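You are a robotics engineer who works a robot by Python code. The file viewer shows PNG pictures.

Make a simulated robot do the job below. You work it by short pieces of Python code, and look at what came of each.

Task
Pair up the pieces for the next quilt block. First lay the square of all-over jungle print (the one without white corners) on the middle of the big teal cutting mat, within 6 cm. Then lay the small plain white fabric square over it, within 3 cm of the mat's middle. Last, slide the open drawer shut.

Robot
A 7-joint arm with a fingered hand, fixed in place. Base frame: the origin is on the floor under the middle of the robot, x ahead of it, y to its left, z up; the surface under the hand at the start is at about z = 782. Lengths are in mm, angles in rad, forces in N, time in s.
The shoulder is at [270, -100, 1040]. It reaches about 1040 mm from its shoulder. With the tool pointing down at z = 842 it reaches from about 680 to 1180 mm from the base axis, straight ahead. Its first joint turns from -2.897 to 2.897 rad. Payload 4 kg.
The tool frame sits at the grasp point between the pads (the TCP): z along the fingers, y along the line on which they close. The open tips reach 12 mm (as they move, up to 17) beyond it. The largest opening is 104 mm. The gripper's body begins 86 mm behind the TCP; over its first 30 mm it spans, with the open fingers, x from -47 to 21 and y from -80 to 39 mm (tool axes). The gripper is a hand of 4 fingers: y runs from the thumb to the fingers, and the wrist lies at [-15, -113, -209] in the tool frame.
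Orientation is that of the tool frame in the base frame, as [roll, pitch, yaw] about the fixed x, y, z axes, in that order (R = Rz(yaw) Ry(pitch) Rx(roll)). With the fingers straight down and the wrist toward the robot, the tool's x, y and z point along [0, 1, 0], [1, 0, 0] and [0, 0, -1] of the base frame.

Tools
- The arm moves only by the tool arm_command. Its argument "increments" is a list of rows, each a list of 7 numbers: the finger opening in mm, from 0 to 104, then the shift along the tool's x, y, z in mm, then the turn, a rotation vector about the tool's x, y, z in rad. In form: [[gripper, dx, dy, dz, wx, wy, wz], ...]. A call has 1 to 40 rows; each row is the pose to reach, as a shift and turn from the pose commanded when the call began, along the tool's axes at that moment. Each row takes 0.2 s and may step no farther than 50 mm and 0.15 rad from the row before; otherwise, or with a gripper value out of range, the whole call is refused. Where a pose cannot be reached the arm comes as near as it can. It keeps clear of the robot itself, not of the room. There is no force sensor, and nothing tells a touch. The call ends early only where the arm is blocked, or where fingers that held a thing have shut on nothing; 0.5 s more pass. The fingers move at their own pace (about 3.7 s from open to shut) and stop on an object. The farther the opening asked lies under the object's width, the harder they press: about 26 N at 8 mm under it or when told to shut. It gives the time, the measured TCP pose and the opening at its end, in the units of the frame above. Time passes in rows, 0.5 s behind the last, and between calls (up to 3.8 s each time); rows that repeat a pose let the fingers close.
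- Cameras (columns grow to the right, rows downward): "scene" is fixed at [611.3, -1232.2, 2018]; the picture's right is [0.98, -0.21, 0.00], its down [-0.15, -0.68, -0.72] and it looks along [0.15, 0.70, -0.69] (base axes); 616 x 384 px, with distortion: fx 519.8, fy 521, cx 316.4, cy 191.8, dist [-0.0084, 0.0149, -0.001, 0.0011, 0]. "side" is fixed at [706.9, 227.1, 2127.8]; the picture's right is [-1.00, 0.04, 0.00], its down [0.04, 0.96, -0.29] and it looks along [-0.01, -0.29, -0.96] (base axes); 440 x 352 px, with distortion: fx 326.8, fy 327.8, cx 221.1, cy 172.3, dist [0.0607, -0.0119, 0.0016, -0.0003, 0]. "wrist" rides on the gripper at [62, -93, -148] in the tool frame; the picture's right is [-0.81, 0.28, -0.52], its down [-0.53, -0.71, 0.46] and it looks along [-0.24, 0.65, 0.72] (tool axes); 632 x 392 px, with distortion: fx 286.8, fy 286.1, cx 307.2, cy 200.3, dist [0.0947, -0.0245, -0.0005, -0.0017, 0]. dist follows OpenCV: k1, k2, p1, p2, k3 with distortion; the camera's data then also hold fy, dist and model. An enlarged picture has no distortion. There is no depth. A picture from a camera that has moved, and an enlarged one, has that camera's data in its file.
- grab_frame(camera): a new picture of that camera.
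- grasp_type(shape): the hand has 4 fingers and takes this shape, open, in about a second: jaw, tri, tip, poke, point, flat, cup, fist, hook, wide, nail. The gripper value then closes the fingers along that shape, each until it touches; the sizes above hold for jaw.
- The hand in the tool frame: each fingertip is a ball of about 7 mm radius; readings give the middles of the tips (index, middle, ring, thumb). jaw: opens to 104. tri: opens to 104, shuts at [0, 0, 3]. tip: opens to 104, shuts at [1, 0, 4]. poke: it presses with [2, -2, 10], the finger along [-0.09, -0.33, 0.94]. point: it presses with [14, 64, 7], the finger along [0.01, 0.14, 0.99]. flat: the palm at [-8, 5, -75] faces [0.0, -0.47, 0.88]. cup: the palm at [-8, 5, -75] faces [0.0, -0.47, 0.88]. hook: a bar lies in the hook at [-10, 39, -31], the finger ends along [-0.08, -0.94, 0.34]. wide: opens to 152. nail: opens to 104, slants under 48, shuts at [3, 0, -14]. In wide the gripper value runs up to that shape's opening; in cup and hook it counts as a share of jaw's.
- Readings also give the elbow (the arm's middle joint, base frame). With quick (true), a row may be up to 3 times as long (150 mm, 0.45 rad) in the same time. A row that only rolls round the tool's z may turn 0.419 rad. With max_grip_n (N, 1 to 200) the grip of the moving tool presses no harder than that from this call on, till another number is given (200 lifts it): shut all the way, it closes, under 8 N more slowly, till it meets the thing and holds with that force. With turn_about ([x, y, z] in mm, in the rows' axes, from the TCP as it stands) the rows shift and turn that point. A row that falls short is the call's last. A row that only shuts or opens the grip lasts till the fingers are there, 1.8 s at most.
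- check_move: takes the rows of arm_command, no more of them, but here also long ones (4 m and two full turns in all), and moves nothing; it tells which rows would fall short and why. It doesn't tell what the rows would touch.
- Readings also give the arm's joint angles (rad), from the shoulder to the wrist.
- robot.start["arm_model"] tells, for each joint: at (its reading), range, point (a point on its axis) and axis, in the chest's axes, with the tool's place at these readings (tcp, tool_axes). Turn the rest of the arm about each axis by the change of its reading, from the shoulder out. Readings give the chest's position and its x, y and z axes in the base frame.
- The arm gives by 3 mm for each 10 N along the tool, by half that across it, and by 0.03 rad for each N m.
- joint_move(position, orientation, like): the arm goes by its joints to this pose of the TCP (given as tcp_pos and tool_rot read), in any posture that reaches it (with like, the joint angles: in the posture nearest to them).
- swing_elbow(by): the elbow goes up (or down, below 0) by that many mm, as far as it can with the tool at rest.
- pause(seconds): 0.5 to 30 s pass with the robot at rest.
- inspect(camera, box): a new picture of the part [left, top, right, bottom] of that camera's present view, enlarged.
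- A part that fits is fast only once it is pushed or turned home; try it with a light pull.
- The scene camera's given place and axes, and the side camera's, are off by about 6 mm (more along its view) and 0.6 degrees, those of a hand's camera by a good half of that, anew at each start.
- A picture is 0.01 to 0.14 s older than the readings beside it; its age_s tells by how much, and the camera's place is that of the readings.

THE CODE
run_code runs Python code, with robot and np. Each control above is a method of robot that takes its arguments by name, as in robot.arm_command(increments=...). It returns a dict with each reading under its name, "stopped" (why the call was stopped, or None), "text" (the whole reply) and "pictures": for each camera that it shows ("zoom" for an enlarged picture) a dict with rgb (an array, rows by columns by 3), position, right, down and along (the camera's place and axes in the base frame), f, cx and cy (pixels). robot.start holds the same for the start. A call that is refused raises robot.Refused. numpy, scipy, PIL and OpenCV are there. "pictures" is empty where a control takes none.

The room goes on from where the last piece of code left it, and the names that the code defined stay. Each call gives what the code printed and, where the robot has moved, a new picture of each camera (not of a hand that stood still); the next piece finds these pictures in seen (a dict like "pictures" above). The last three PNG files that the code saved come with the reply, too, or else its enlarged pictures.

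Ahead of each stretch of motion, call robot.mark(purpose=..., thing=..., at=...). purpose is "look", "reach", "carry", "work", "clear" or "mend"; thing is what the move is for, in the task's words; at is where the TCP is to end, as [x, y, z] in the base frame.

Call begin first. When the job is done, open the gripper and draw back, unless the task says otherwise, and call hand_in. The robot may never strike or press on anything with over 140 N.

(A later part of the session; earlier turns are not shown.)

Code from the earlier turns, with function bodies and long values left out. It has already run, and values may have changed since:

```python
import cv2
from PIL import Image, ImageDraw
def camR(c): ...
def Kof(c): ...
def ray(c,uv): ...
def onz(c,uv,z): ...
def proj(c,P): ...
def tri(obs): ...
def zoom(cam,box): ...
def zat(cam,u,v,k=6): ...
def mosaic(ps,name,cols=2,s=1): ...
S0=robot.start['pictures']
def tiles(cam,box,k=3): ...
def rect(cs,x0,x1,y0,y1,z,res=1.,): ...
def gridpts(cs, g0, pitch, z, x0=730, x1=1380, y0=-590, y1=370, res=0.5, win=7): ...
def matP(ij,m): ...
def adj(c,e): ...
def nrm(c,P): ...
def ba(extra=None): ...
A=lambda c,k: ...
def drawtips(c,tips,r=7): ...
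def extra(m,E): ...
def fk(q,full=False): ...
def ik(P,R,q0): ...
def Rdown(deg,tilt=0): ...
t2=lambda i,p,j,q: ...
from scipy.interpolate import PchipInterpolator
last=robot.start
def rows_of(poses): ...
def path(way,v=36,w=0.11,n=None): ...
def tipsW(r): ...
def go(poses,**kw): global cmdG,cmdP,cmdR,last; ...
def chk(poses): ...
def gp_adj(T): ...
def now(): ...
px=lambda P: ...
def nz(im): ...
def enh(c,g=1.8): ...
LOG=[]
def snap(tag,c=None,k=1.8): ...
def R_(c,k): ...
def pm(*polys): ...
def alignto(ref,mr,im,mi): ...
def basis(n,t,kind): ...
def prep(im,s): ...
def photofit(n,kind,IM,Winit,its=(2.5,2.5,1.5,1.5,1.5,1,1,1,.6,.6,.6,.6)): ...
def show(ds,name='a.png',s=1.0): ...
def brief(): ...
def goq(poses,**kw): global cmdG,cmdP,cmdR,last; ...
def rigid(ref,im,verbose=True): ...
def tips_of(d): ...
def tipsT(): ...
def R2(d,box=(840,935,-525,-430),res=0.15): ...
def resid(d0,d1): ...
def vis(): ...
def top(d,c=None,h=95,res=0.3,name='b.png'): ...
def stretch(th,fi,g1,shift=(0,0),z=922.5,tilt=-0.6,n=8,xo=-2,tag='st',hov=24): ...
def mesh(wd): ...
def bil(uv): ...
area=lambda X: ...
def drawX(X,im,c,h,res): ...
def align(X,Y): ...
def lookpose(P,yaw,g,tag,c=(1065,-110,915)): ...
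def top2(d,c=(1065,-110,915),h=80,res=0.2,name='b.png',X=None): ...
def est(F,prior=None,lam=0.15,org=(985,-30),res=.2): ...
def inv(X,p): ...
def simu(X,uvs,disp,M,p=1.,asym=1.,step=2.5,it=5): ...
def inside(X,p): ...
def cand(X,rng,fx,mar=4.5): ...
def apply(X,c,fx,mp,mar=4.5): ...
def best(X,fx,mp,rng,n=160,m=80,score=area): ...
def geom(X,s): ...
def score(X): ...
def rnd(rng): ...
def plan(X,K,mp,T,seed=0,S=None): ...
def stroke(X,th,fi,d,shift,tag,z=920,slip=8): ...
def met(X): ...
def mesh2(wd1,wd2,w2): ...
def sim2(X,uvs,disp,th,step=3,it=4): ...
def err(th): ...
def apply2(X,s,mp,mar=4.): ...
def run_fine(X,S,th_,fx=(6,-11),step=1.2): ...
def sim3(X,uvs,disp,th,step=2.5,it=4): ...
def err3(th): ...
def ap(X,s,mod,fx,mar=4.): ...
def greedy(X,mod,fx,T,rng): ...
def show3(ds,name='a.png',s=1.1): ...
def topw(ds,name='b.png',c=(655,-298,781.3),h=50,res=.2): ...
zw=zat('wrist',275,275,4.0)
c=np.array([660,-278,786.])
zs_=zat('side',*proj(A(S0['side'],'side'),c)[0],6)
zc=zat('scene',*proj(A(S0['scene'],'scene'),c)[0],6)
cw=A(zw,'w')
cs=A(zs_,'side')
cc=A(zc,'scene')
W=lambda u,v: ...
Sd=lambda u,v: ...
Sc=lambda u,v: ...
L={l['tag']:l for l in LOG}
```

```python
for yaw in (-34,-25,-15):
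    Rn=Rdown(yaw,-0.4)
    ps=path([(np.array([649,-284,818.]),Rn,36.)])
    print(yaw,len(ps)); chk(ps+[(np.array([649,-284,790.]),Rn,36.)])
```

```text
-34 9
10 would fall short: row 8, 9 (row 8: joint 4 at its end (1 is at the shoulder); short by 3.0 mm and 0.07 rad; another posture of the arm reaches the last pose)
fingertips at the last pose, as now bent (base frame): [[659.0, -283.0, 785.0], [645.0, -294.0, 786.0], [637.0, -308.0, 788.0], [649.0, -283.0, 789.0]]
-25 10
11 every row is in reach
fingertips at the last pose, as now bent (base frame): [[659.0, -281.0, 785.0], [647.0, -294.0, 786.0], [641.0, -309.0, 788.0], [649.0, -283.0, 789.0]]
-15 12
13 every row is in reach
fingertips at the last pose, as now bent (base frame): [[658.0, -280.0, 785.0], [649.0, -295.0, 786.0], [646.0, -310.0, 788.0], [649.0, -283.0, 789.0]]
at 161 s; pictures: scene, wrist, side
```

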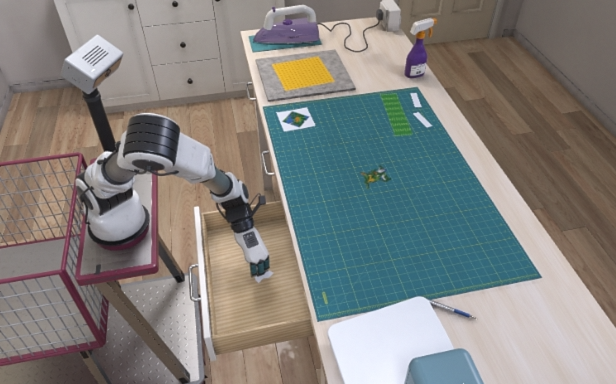

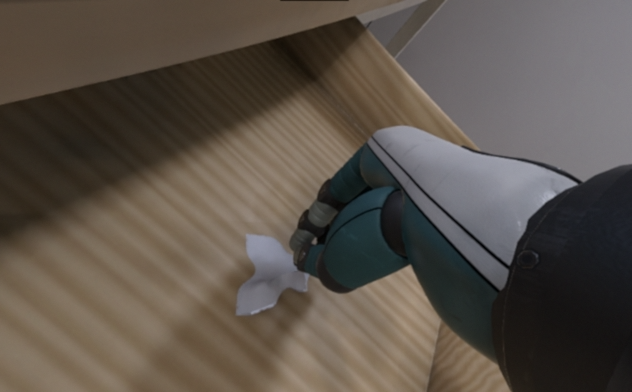

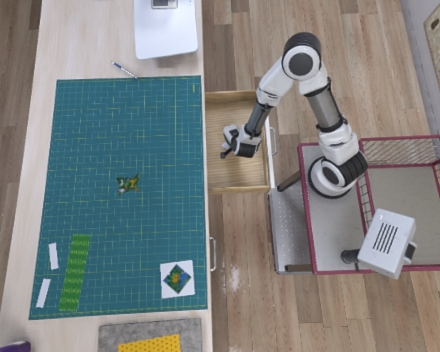

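```python
for yaw,tl in ((-34,2),(-40,1),(-45,0),(-50,-.4),(-28,0)):
    Rn=Rdown(yaw,tl)
    ps=path([(np.array([649,-286,818.]),Rn,36.)])
    print(yaw,tl,len(ps)); chk(ps+[(np.array([649,-286,790.]),Rn,36.)])
print(last['text'])
print(robot.start['arm_model'])
```

```text
-34 2 9
10 every row is in reach
fingertips at the last pose, as now bent (base frame): [[659.0, -284.0, 785.0], [645.0, -296.0, 786.0], [637.0, -310.0, 788.0], [649.0, -285.0, 789.0]]
-40 1 8
9 every row is in reach
fingertips at the last pose, as now bent (base frame): [[659.0, -285.0, 785.0], [644.0, -295.0, 786.0], [635.0, -308.0, 788.0], [649.0, -285.0, 789.0]]
-45 0 7
8 every row is in reach
fingertips at the last pose, as now bent (base frame): [[659.0, -286.0, 785.0], [643.0, -295.0, 786.0], [633.0, -307.0, 788.0], [649.0, -285.0, 789.0]]
-50 -0.4 6
7 every row is in reach
fingertips at the last pose, as now bent (base frame): [[659.0, -287.0, 785.0], [643.0, -294.0, 786.0], [631.0, -305.0, 788.0], [649.0, -285.0, 789.0]]
-28 0 10
11 every row is in reach
fingertips at the last pose, as now bent (base frame): [[659.0, -284.0, 785.0], [646.0, -296.0, 786.0], [640.0, -311.0, 788.0], [649.0, -285.0, 789.0]]
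time_s: 161.3
tcp_pos: [655.2, -297.2, 812.8]
tool_rot: [3.133, 0.003, 0.287]
finger_gap: 0.0
shape: jaw
fingertips: [[6.0, 7.1, 4.0], [-10.5, 2.0, 3.3], [-27.1, 3.0, 2.0], [0.0, -1.1, -0.3]]
joint angles: [0.977, 0.714, 0.831, 2.45, 1.274, -1.052, -0.471]
elbow: [461.4, -332.5, 1342.1]
joints allow a turn about the tool's z of: [5.061, -5.236]
chest position: [270.3, -2.9, 1040.1]
chest axes: [[1.0, 0.0, -0.0017], [0.0, 1.0, 0.0015], [0.0017, -0.0015, 1.0]]
{'at': [0.14696, -0.41783, -0.48398, 2.36562, 0.30665, 0.64176, -0.84596], 'range': [[-2.86234, 2.86234], [-1.46608, 2.05949], [-2.56563, 2.56563], [0.03491, 2.56563], [-2.86234, 2.86234], [-2.00713, 2.00713], [-3.00197, 3.00197]], 'point': [[-1.1, -99.1, -142.9], [-1.3, -98.9, 1.1], [-52.5, -91.2, 117.3], [-142.7, -96.5, 402.8], [-36.8, -165.2, 390.7], [167.7, -279.8, 288.6], [209.9, -279.9, 232.8]], 'axis': [[0.0012, -0.001, -1.0], [0.1464, 0.9892, -0.0009], [-0.4026, 0.0604, 0.9134], [0.5501, 0.8135, 0.1887], [0.7998, -0.4482, -0.3993], [0.5969, 0.6637, 0.4507], [0.603, -0.0006, -0.7977]], 'slides': [False, False, False, False, False, False, False], 'tcp': [281.4, -265.0, 79.6], 'tool_axes': [[-0.0004, 1.0, -0.0011], [1.0, 0.0004, 0.0015], [0.0015, -0.0011, -1.0]]}
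at 161 s; pictures: scene, wrist, side
```

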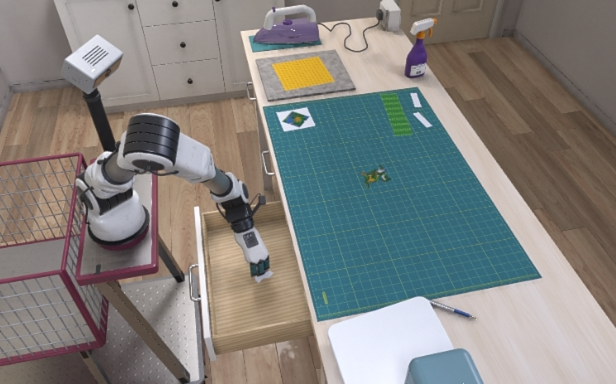

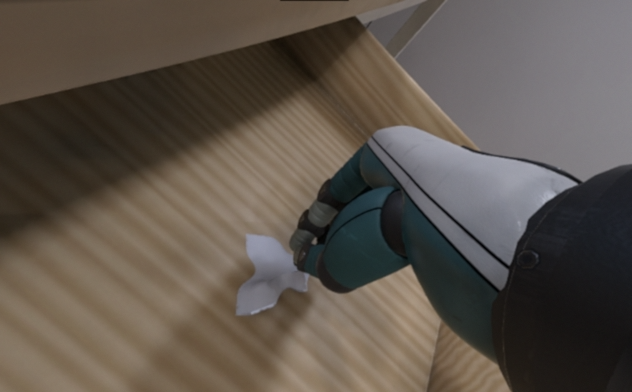

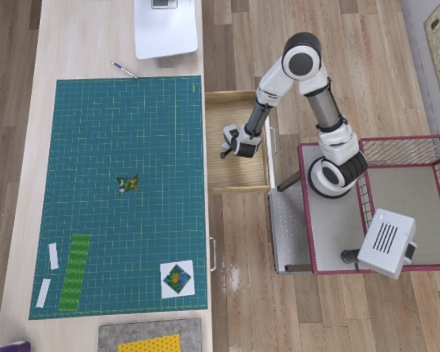

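```python
robot.mark(purpose='mend',thing='small plain white fabric square',at=[649,-284,818])
Rn=Rdown(-42,0.5)
ps=[(p,r,40.) for p,r,g in path([(np.array([649,-284,818.]),Rn,40.)])]
ok=goq(ps,max_grip_n=14)
d5=snap('wj hover2',(655,-285,782),2.4);print(d5['now'],last['text'].split('joint angles')[1].split('\n')[0])
zw2=zat('wrist',*proj(A(robot.grab_frame(camera='wrist')['pictures']['wrist'],'w'),[655,-282,785])[0],4.0)
zc2=d5['scene'];zs2=d5['side']
Image.fromarray(cv2.resize(enh(zw2,1.7),None,fx=2.5,fy=2.5,interpolation=cv2.INTER_CUBIC)).save('a.png')
mosaic([cv2.resize(enh(zs2,1.1)[116:236,160:280],None,fx=7,fy=7,interpolation=cv2.INTER_CUBIC),cv2.resize(enh(zc2,1.05)[112:280,224:392],None,fx=5,fy=5,interpolation=cv2.INTER_CUBIC)],'b.png',2)
```

```text
t 163.2 tcp [648.6, -284.0, 817.6] gap 37.9 [[6.0, 27.2, 4.3], [-10.7, 26.0, 4.3], [-28.1, 27.1, -0.2], [0.4, -27.4, 3.8]] None
(array([ 648.7  , -284.813,  815.077]), array([-3.13 ,  0.004,  0.83 ])) : [1.138, 0.667, 0.848, 2.56, 0.831, -0.829, -0.695]
b.png tile 840 840
at 163 s; pictures: scene, wrist, side, a.png, b.png
```

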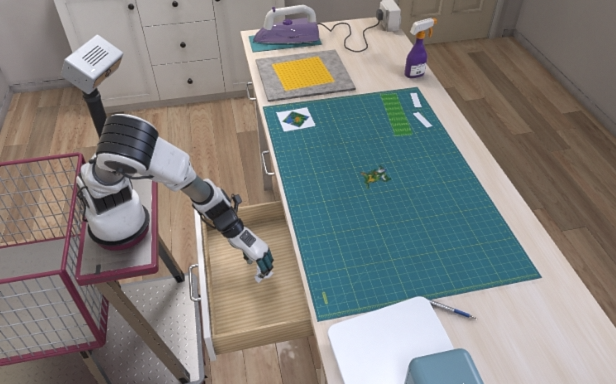

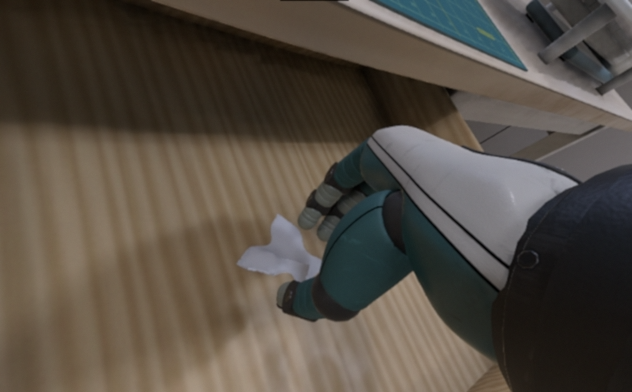

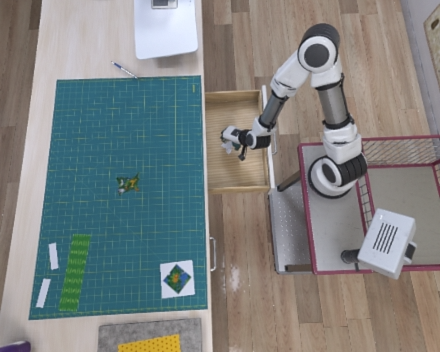

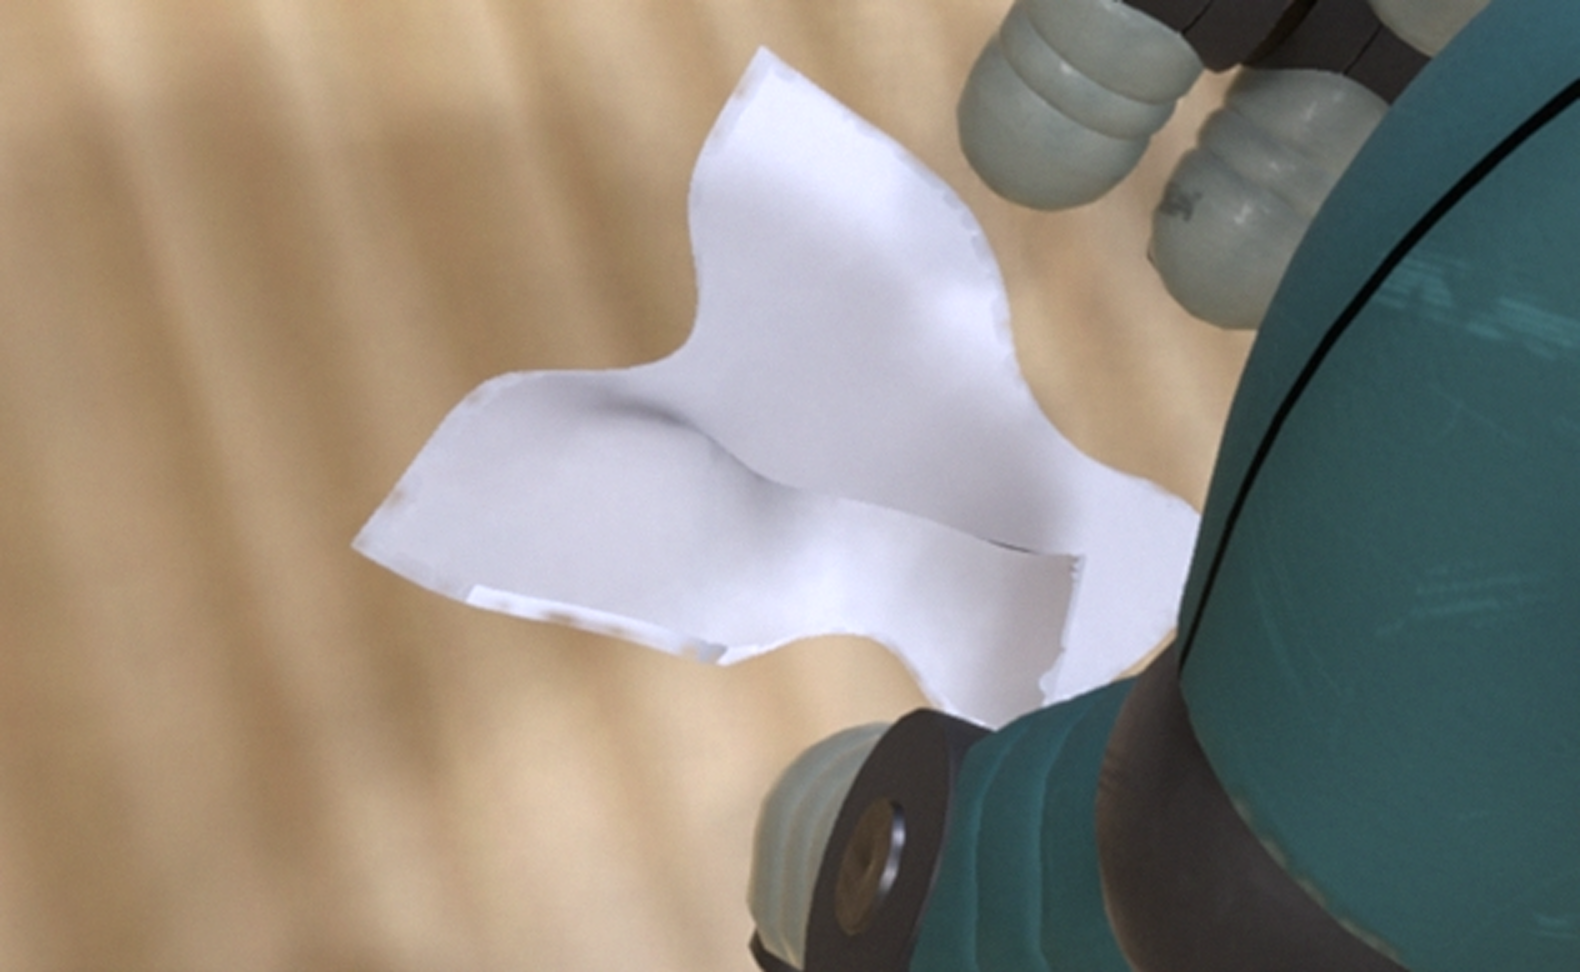

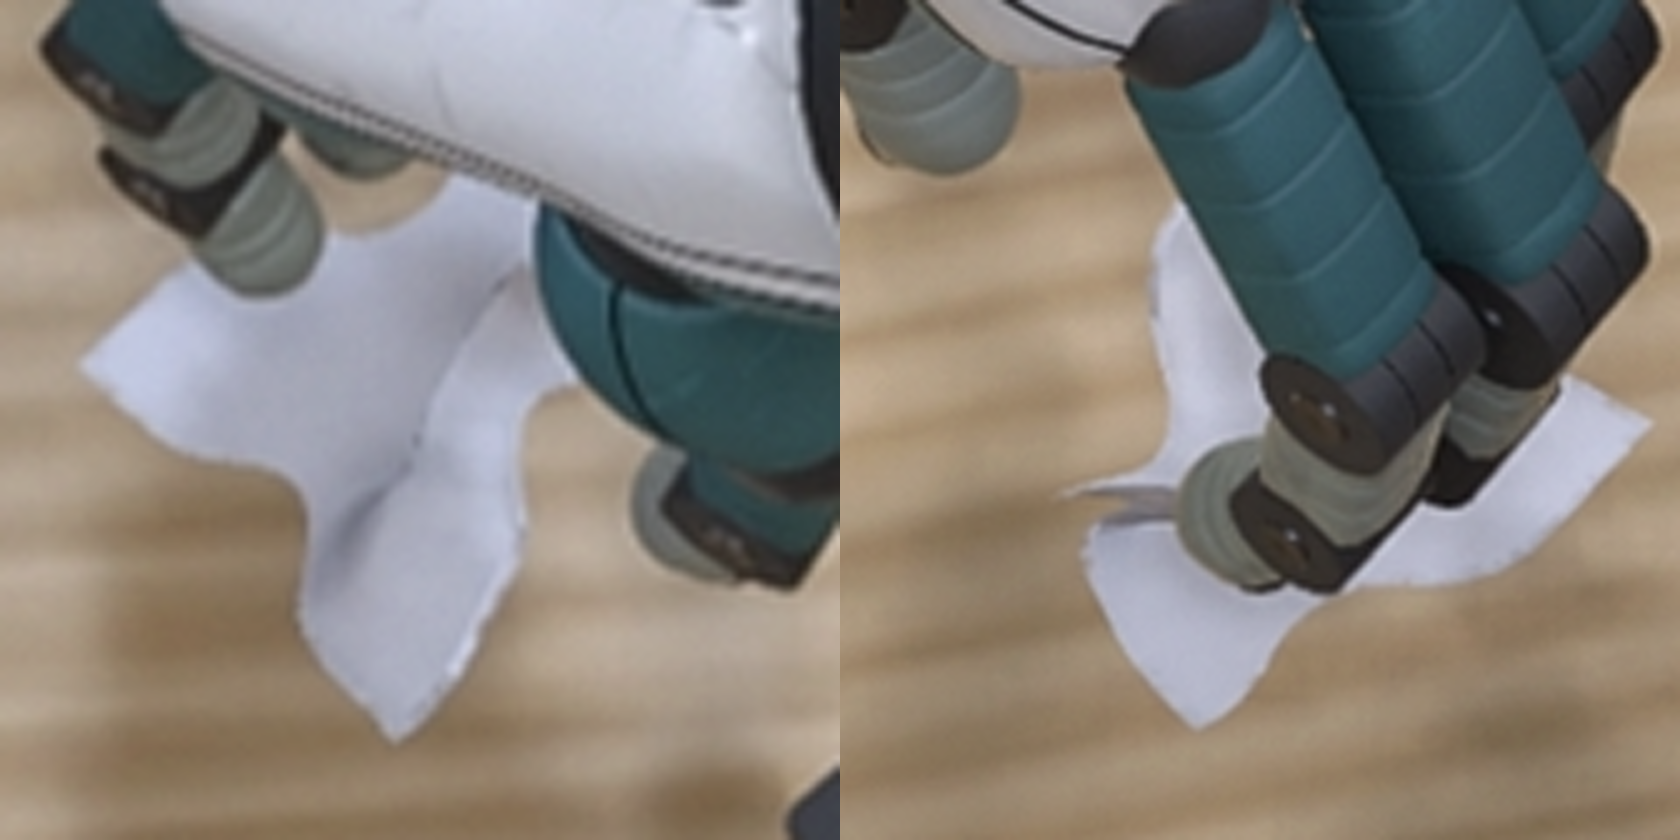

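```python
cw2=A(zw2,'w');cs2=A(zs2,'side');cc2=A(zc2,'scene')
Sc2=lambda u,v:((u-840+.5)/5-.5+224,(v+.5)/5-.5+112)
print('flat corner',tri([(cw,W(491,78)),(cw2,W(763,44))]),tri([(cw2,W(763,44)),(cc2,Sc2(1653,423))]))
print('+y corner',tri([(cw,W(399,886)),(cw2,W(350,545))]),tri([(cs2,Sd(396,745)),(cw2,W(350,545))]))
print('strip end',tri([(cw,W(551,877)),(cw2,W(466,602))]))
print('kink',tri([(cw,W(793,778)),(cw2,W(722,665))]))
print('bay',tri([(cw,W(920,618)),(cw2,W(868,636))]))
print('c2',tri([(cw,W(1110,653)),(cc2,Sc2(1058,495))]))
for z in(782,785,788,791,794):
    print(z,'crest end w2',onz(cw2,W(1085,555),z).round(1),'->scene px',((proj(cc2,onz(cw2,W(1085,555),z))[0]-[224,112]+.5)*5+[840,0]).round(0),'->w1',((proj(cw,onz(cw2,W(1085,555),z))[0]+.5)*2.5).round(0))
# curve matching for the crest
def curve(pts,n=200):
    p=np.array(pts,float);s=np.r_[0,np.cumsum(np.linalg.norm(np.diff(p,axis=0),axis=1))];return PchipInterpolator(s,p)(np.linspace(0,s[-1],n))
C1=curve([(660,540),(730,550),(805,515),(880,485),(950,466),(1015,452)])
for p in[(680,422),(720,445),(775,483),(850,499),(930,520),(1000,544)]:
    r=[tri([(cw,W(*q)),(cw2,W(*p))]) for q in C1];
    e=[np.linalg.norm(proj(cw2,x[0])[0]-W(*p)) for x in r];i=int(np.argmin(e));print(p,C1[i].round(0),r[i][0].round(1))
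ims=[]
for z in (782,788):
    for c_ in (cw,cw2,cs2): ims.append(enh(rect([c_],615,705,-330,-240,z,.15),1.4 if c_ is not cs2 else 1.1))
mosaic(ims,'a.png',3)
```

```text
flat corner (array([ 692.183, -295.203,  778.749]), [0.9, 0.9]) (array([ 691.686, -294.577,  781.325]), [0.4, 0.4])
+y corner (array([ 659.987, -250.305,  779.452]), [0.9, 0.9]) (array([ 659.827, -250.518,  780.11 ]), [0.4, 0.4])
strip end (array([ 653.583, -255.652,  783.318]), [0.8, 0.8])
kink (array([ 644.804, -271.781,  783.863]), [1.4, 1.4])
bay (array([ 644.006, -286.526,  781.549]), [0.3, 0.3])
c2 (array([ 632.998, -292.953,  785.109]), [0.7, 0.7])
782 crest end w2 [ 645.2 -307.5  782. ] ->scene px [1199.  610.] ->w1 [1065.  397.]
785 crest end w2 [ 644.9 -305.3  785. ] ->scene px [1190.  574.] ->w1 [1074.  409.]
788 crest end w2 [ 644.5 -303.2  788. ] ->scene px [1181.  539.] ->w1 [1084.  421.]
791 crest end w2 [ 644.2 -301.   791. ] ->scene px [1172.  504.] ->w1 [1094.  433.]
794 crest end w2 [ 643.8 -298.9  794. ] ->scene px [1162.  468.] ->w1 [1104.  446.]
(680, 422) [670. 543.] [ 661.8 -274.9  785.8]
(720, 445) [723. 550.] [ 659.1 -276.2  788. ]
(775, 483) [777. 531.] [ 656.3 -282.1  783.5]
(850, 499) [847. 497.] [ 653.8 -288.   783.2]
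(930, 520) [929. 471.] [ 650.6 -293.2  784.6]
(1000, 544) [1002.  455.] [ 647.3 -297.7  785.8]
a.png tile 600 600
at 163 s; pictures: a.png
```

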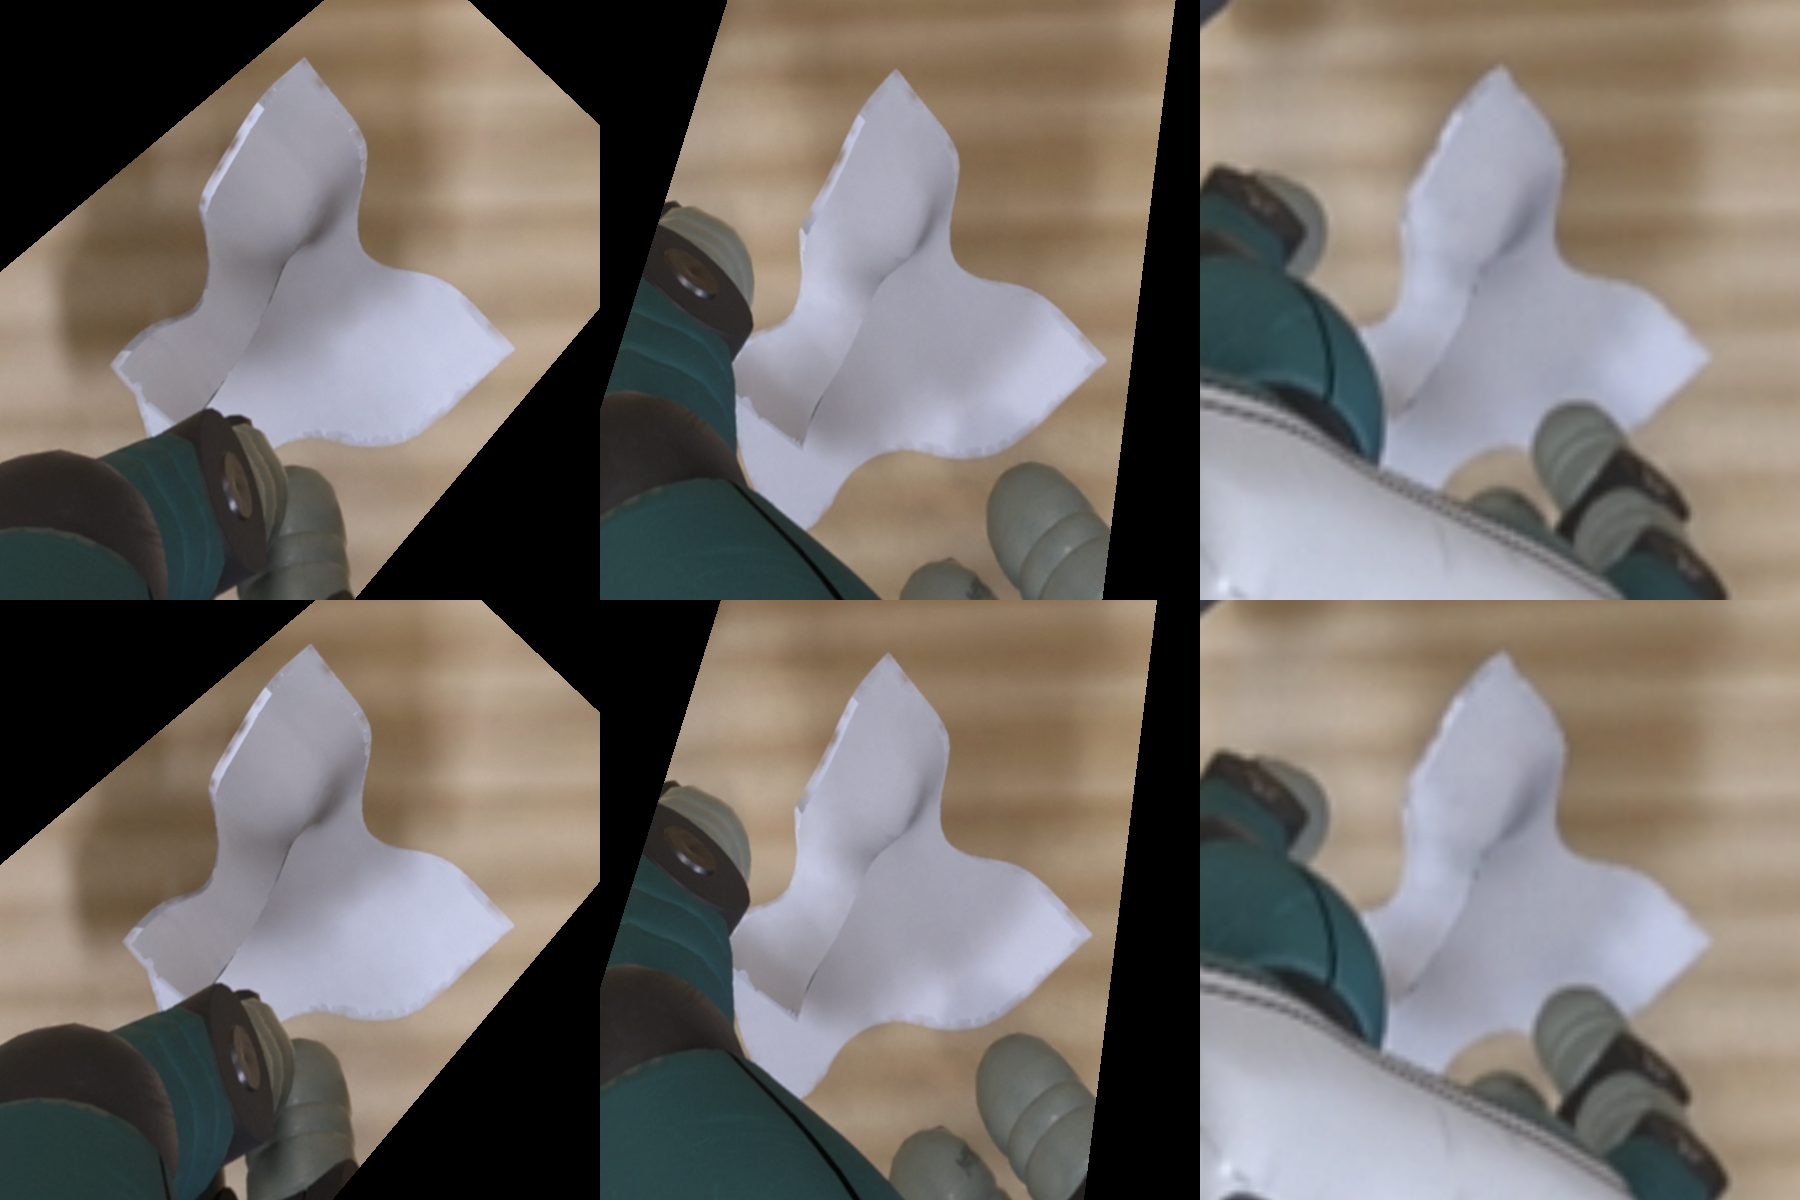

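```python
R2=Rdown(-112,-2.5);P2=np.array([653.5,-273.5,790.5])
ps=path([(np.array([653.5,-273.5,812.]),R2,26.)],w=0.13)
ps=[(p,r,26.) for p,r,g in ps]+[(np.array([P2[0],P2[1],z]),R2,26.) for z in(807,801,796,792.5,790.5)]
chk(ps)
robot.mark(purpose='reach',thing='small plain white fabric square',at=P2.tolist())
ok=goq(ps,max_grip_n=14)
d6=snap('wk down',(655,-285,782),2.4);print(d6['now']);print(tipsT())
show3([d6],name='a.png',s=1);topw([d6],name='b.png',c=(655,-285,781.3))
Image.fromarray(cv2.resize(enh(zat('wrist',295,262,4.),1.7),None,fx=2,fy=2,interpolation=cv2.INTER_CUBIC)).save('c.png')
```

```text
17 every row is in reach
fingertips at the last pose, as now bent (base frame): [[650.0, -300.0, 787.0], [634.0, -294.0, 787.0], [618.0, -288.0, 791.0], [665.0, -247.0, 785.0]]
t 166.8 tcp [654.8, -272.0, 793.7] gap 27.0 [[5.4, 19.8, 3.7], [-11.0, 20.2, 4.0], [-28.1, 20.5, 0.5], [-1.5, -19.7, 2.4]] None
(array([ 655.945, -272.593,  792.711]), array([ 3.115, -0.005, -0.379]))
[[  6.289  19.354   5.349]
 [ -9.867  19.41    5.352]
 [-26.949  20.015   1.374]
 [ -0.351 -21.022   2.585]]
a.png tile 632 389
b.png tile 500 500
at 167 s; pictures: scene, wrist, side, a.png, b.png, c.png
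```

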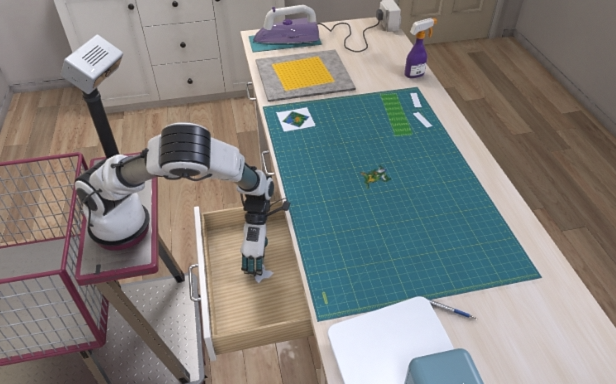

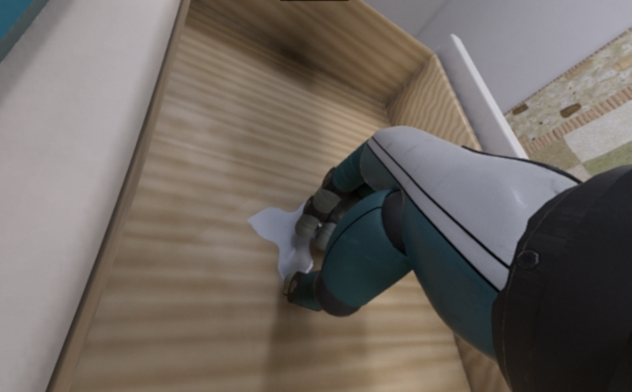

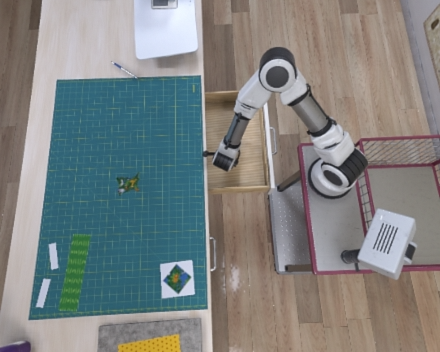

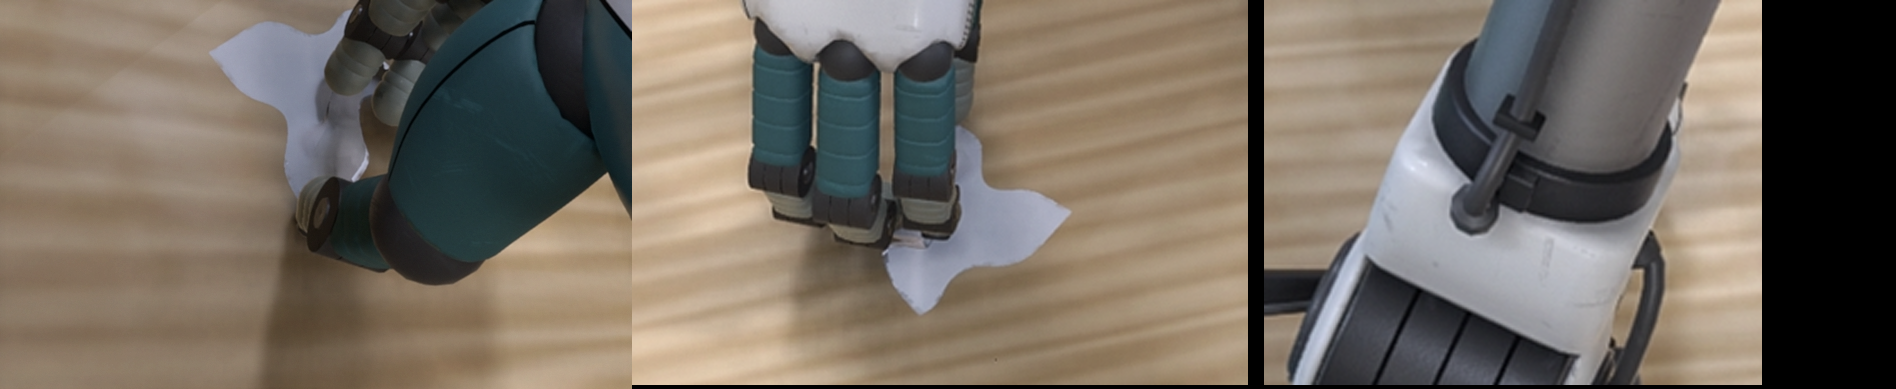

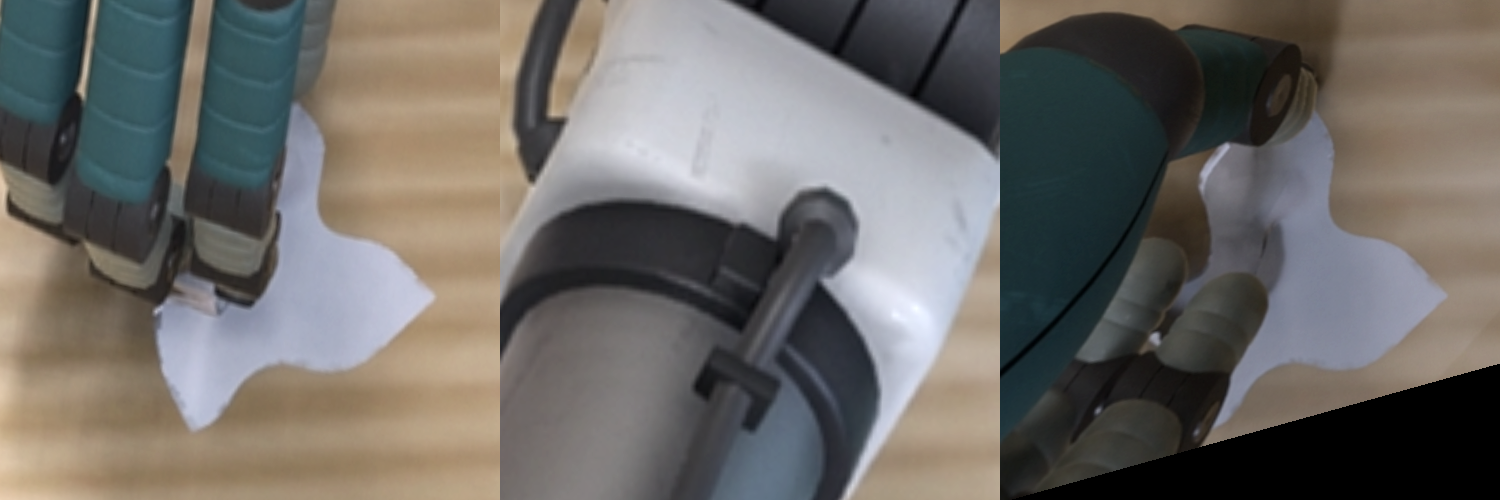

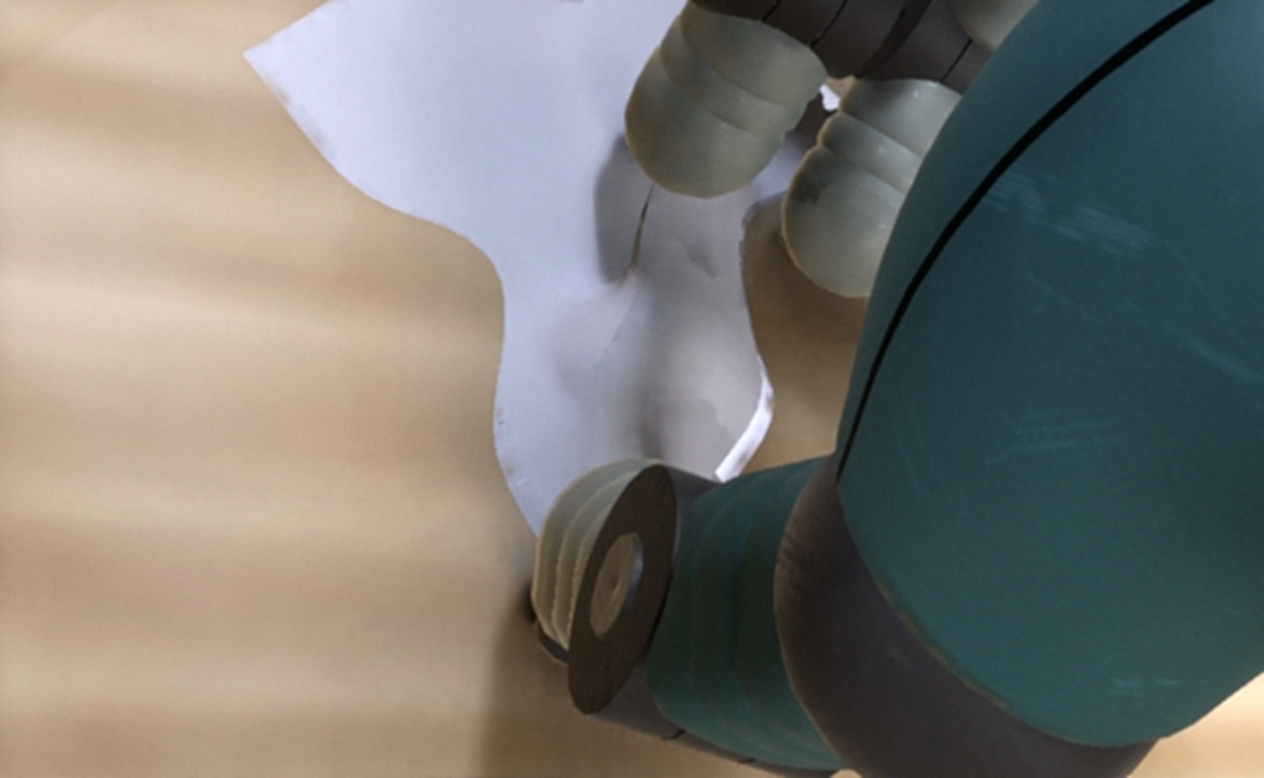

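```python
P2b=np.array([653.0,-273.5,789.7])
ok=goq([(P2b,R2,0.)]*5,max_grip_n=14)
d7=snap('wk shut',(655,-285,782),2.4);print(d7['now']);print(tipsT())
show3([d6,d7],name='a.png',s=1);topw([d7],name='b.png',c=(655,-285,781.3))
Image.fromarray(cv2.resize(enh(zat('wrist',295,255,4.),1.7),None,fx=2,fy=2,interpolation=cv2.INTER_CUBIC)).save('c.png')
```

```text
t 169.7 tcp [654.3, -271.4, 795.4] gap 0.2 [[8.3, 1.4, 3.3], [-10.6, -1.0, 4.1], [-27.8, 0.0, -0.6], [-1.4, -3.3, 3.2]] None
(array([ 653.501, -271.484,  792.758]), array([ 3.101,  0.   , -0.388]))
[[  8.729   0.087   3.707]
 [ -9.103  -1.379   4.644]
 [-27.113  -0.4     0.683]
 [ -0.384  -3.778   3.539]]
a.png tile 632 389
b.png tile 500 500
at 170 s; pictures: scene, wrist, side, a.png, b.png, c.png
```

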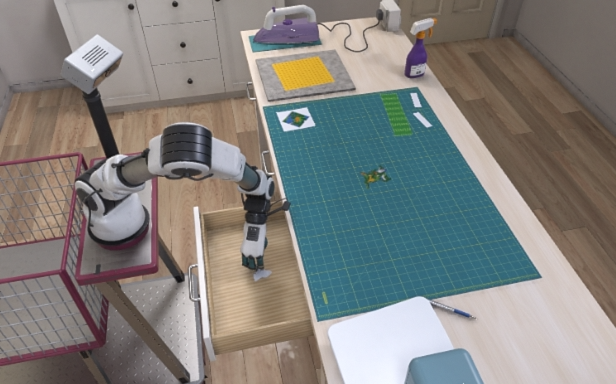

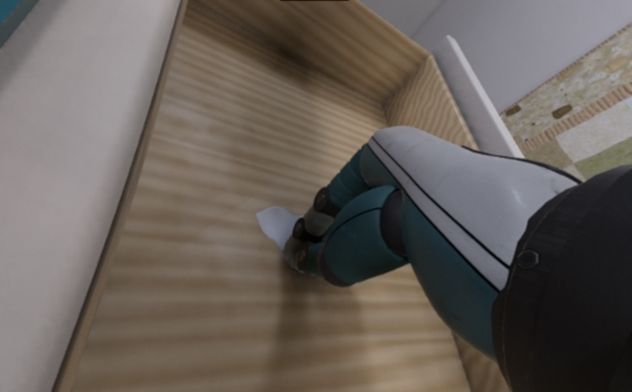

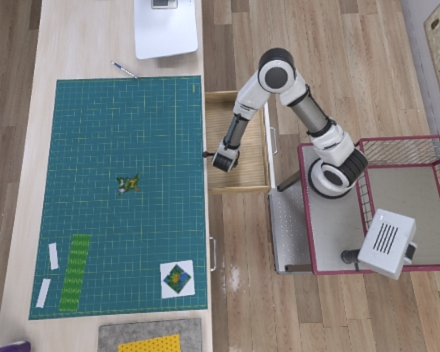

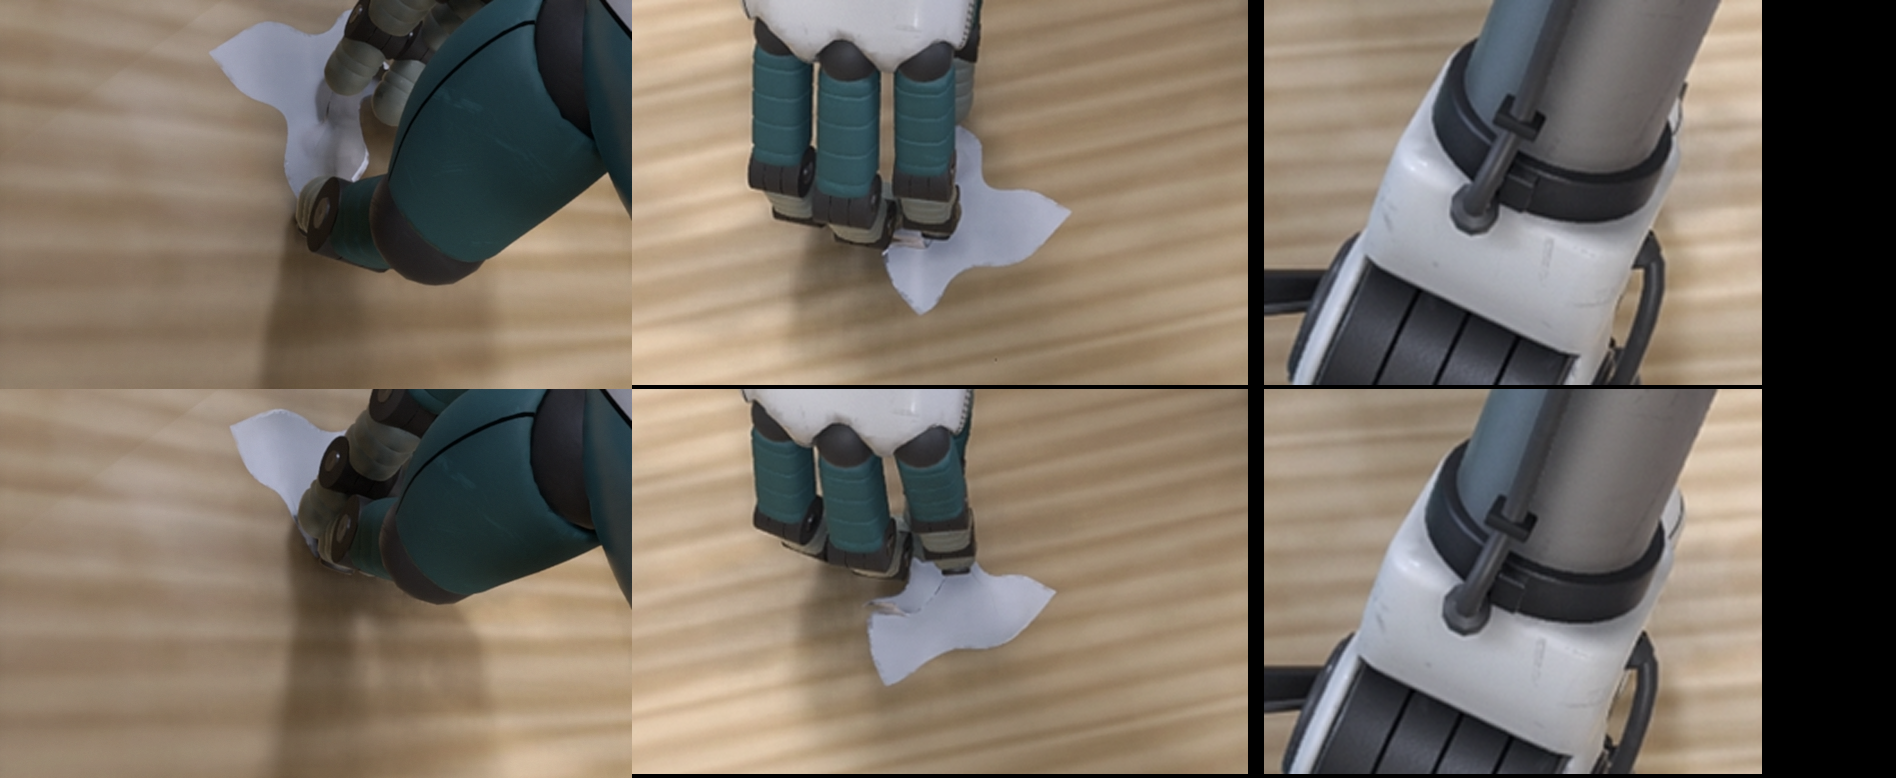

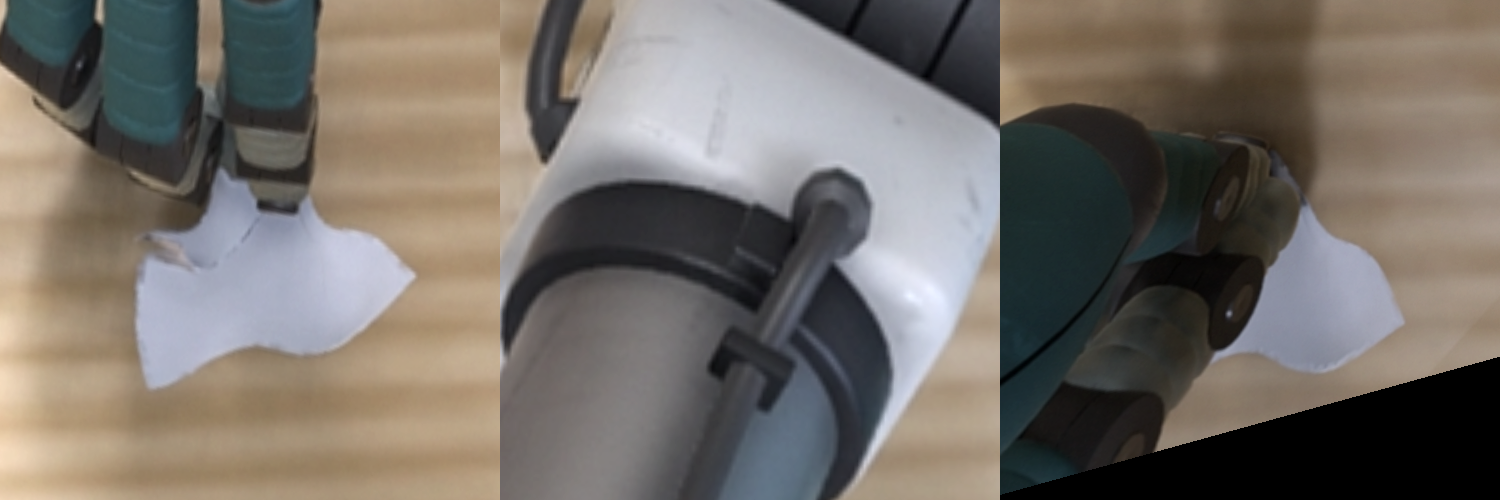

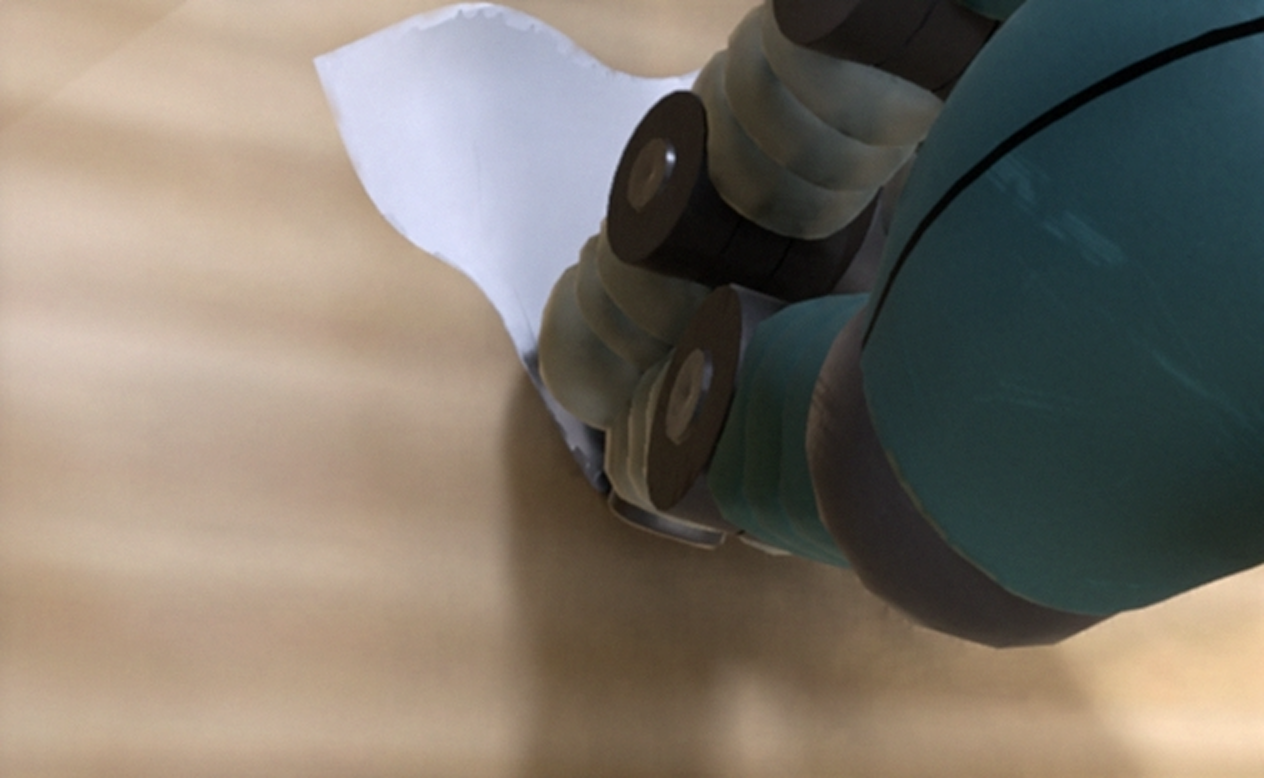

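```python
robot.mark(purpose='carry',thing='small plain white fabric square',at=[653,-273.5,815])
poses=[(np.array([P2b[0],P2b[1],z]),R2,0.) for z in (792,796,801,807,812,815)]
ok=goq(poses,max_grip_n=14)
d8=snap('wk lift',(655,-285,782),2.4);print(d8['now']);print(tipsT())
show3([d7,d8],name='a.png',s=1);topw([d8],name='b.png',c=(655,-285,781.3))
Image.fromarray(cv2.resize(enh(zat('wrist',290,260,4.),1.7),None,fx=2,fy=2,interpolation=cv2.INTER_CUBIC)).save('c.png')
```

```text
t 171.4 tcp [653.1, -273.6, 813.5] gap 0.2 [[6.8, 3.7, 4.0], [-10.7, 2.4, 3.9], [-28.5, 2.8, 1.3], [-1.4, -3.3, 3.2]] None
(array([ 651.964, -274.67 ,  812.847]), array([ 3.094,  0.   , -0.388]))
[[  7.998   3.557   5.16 ]
 [-10.761   2.553   4.115]
 [-27.291   1.77    2.079]
 [ -0.759  -4.673   2.799]]
a.png tile 632 389
b.png tile 500 500
at 172 s; pictures: scene, wrist, side, a.png, b.png, c.png
```

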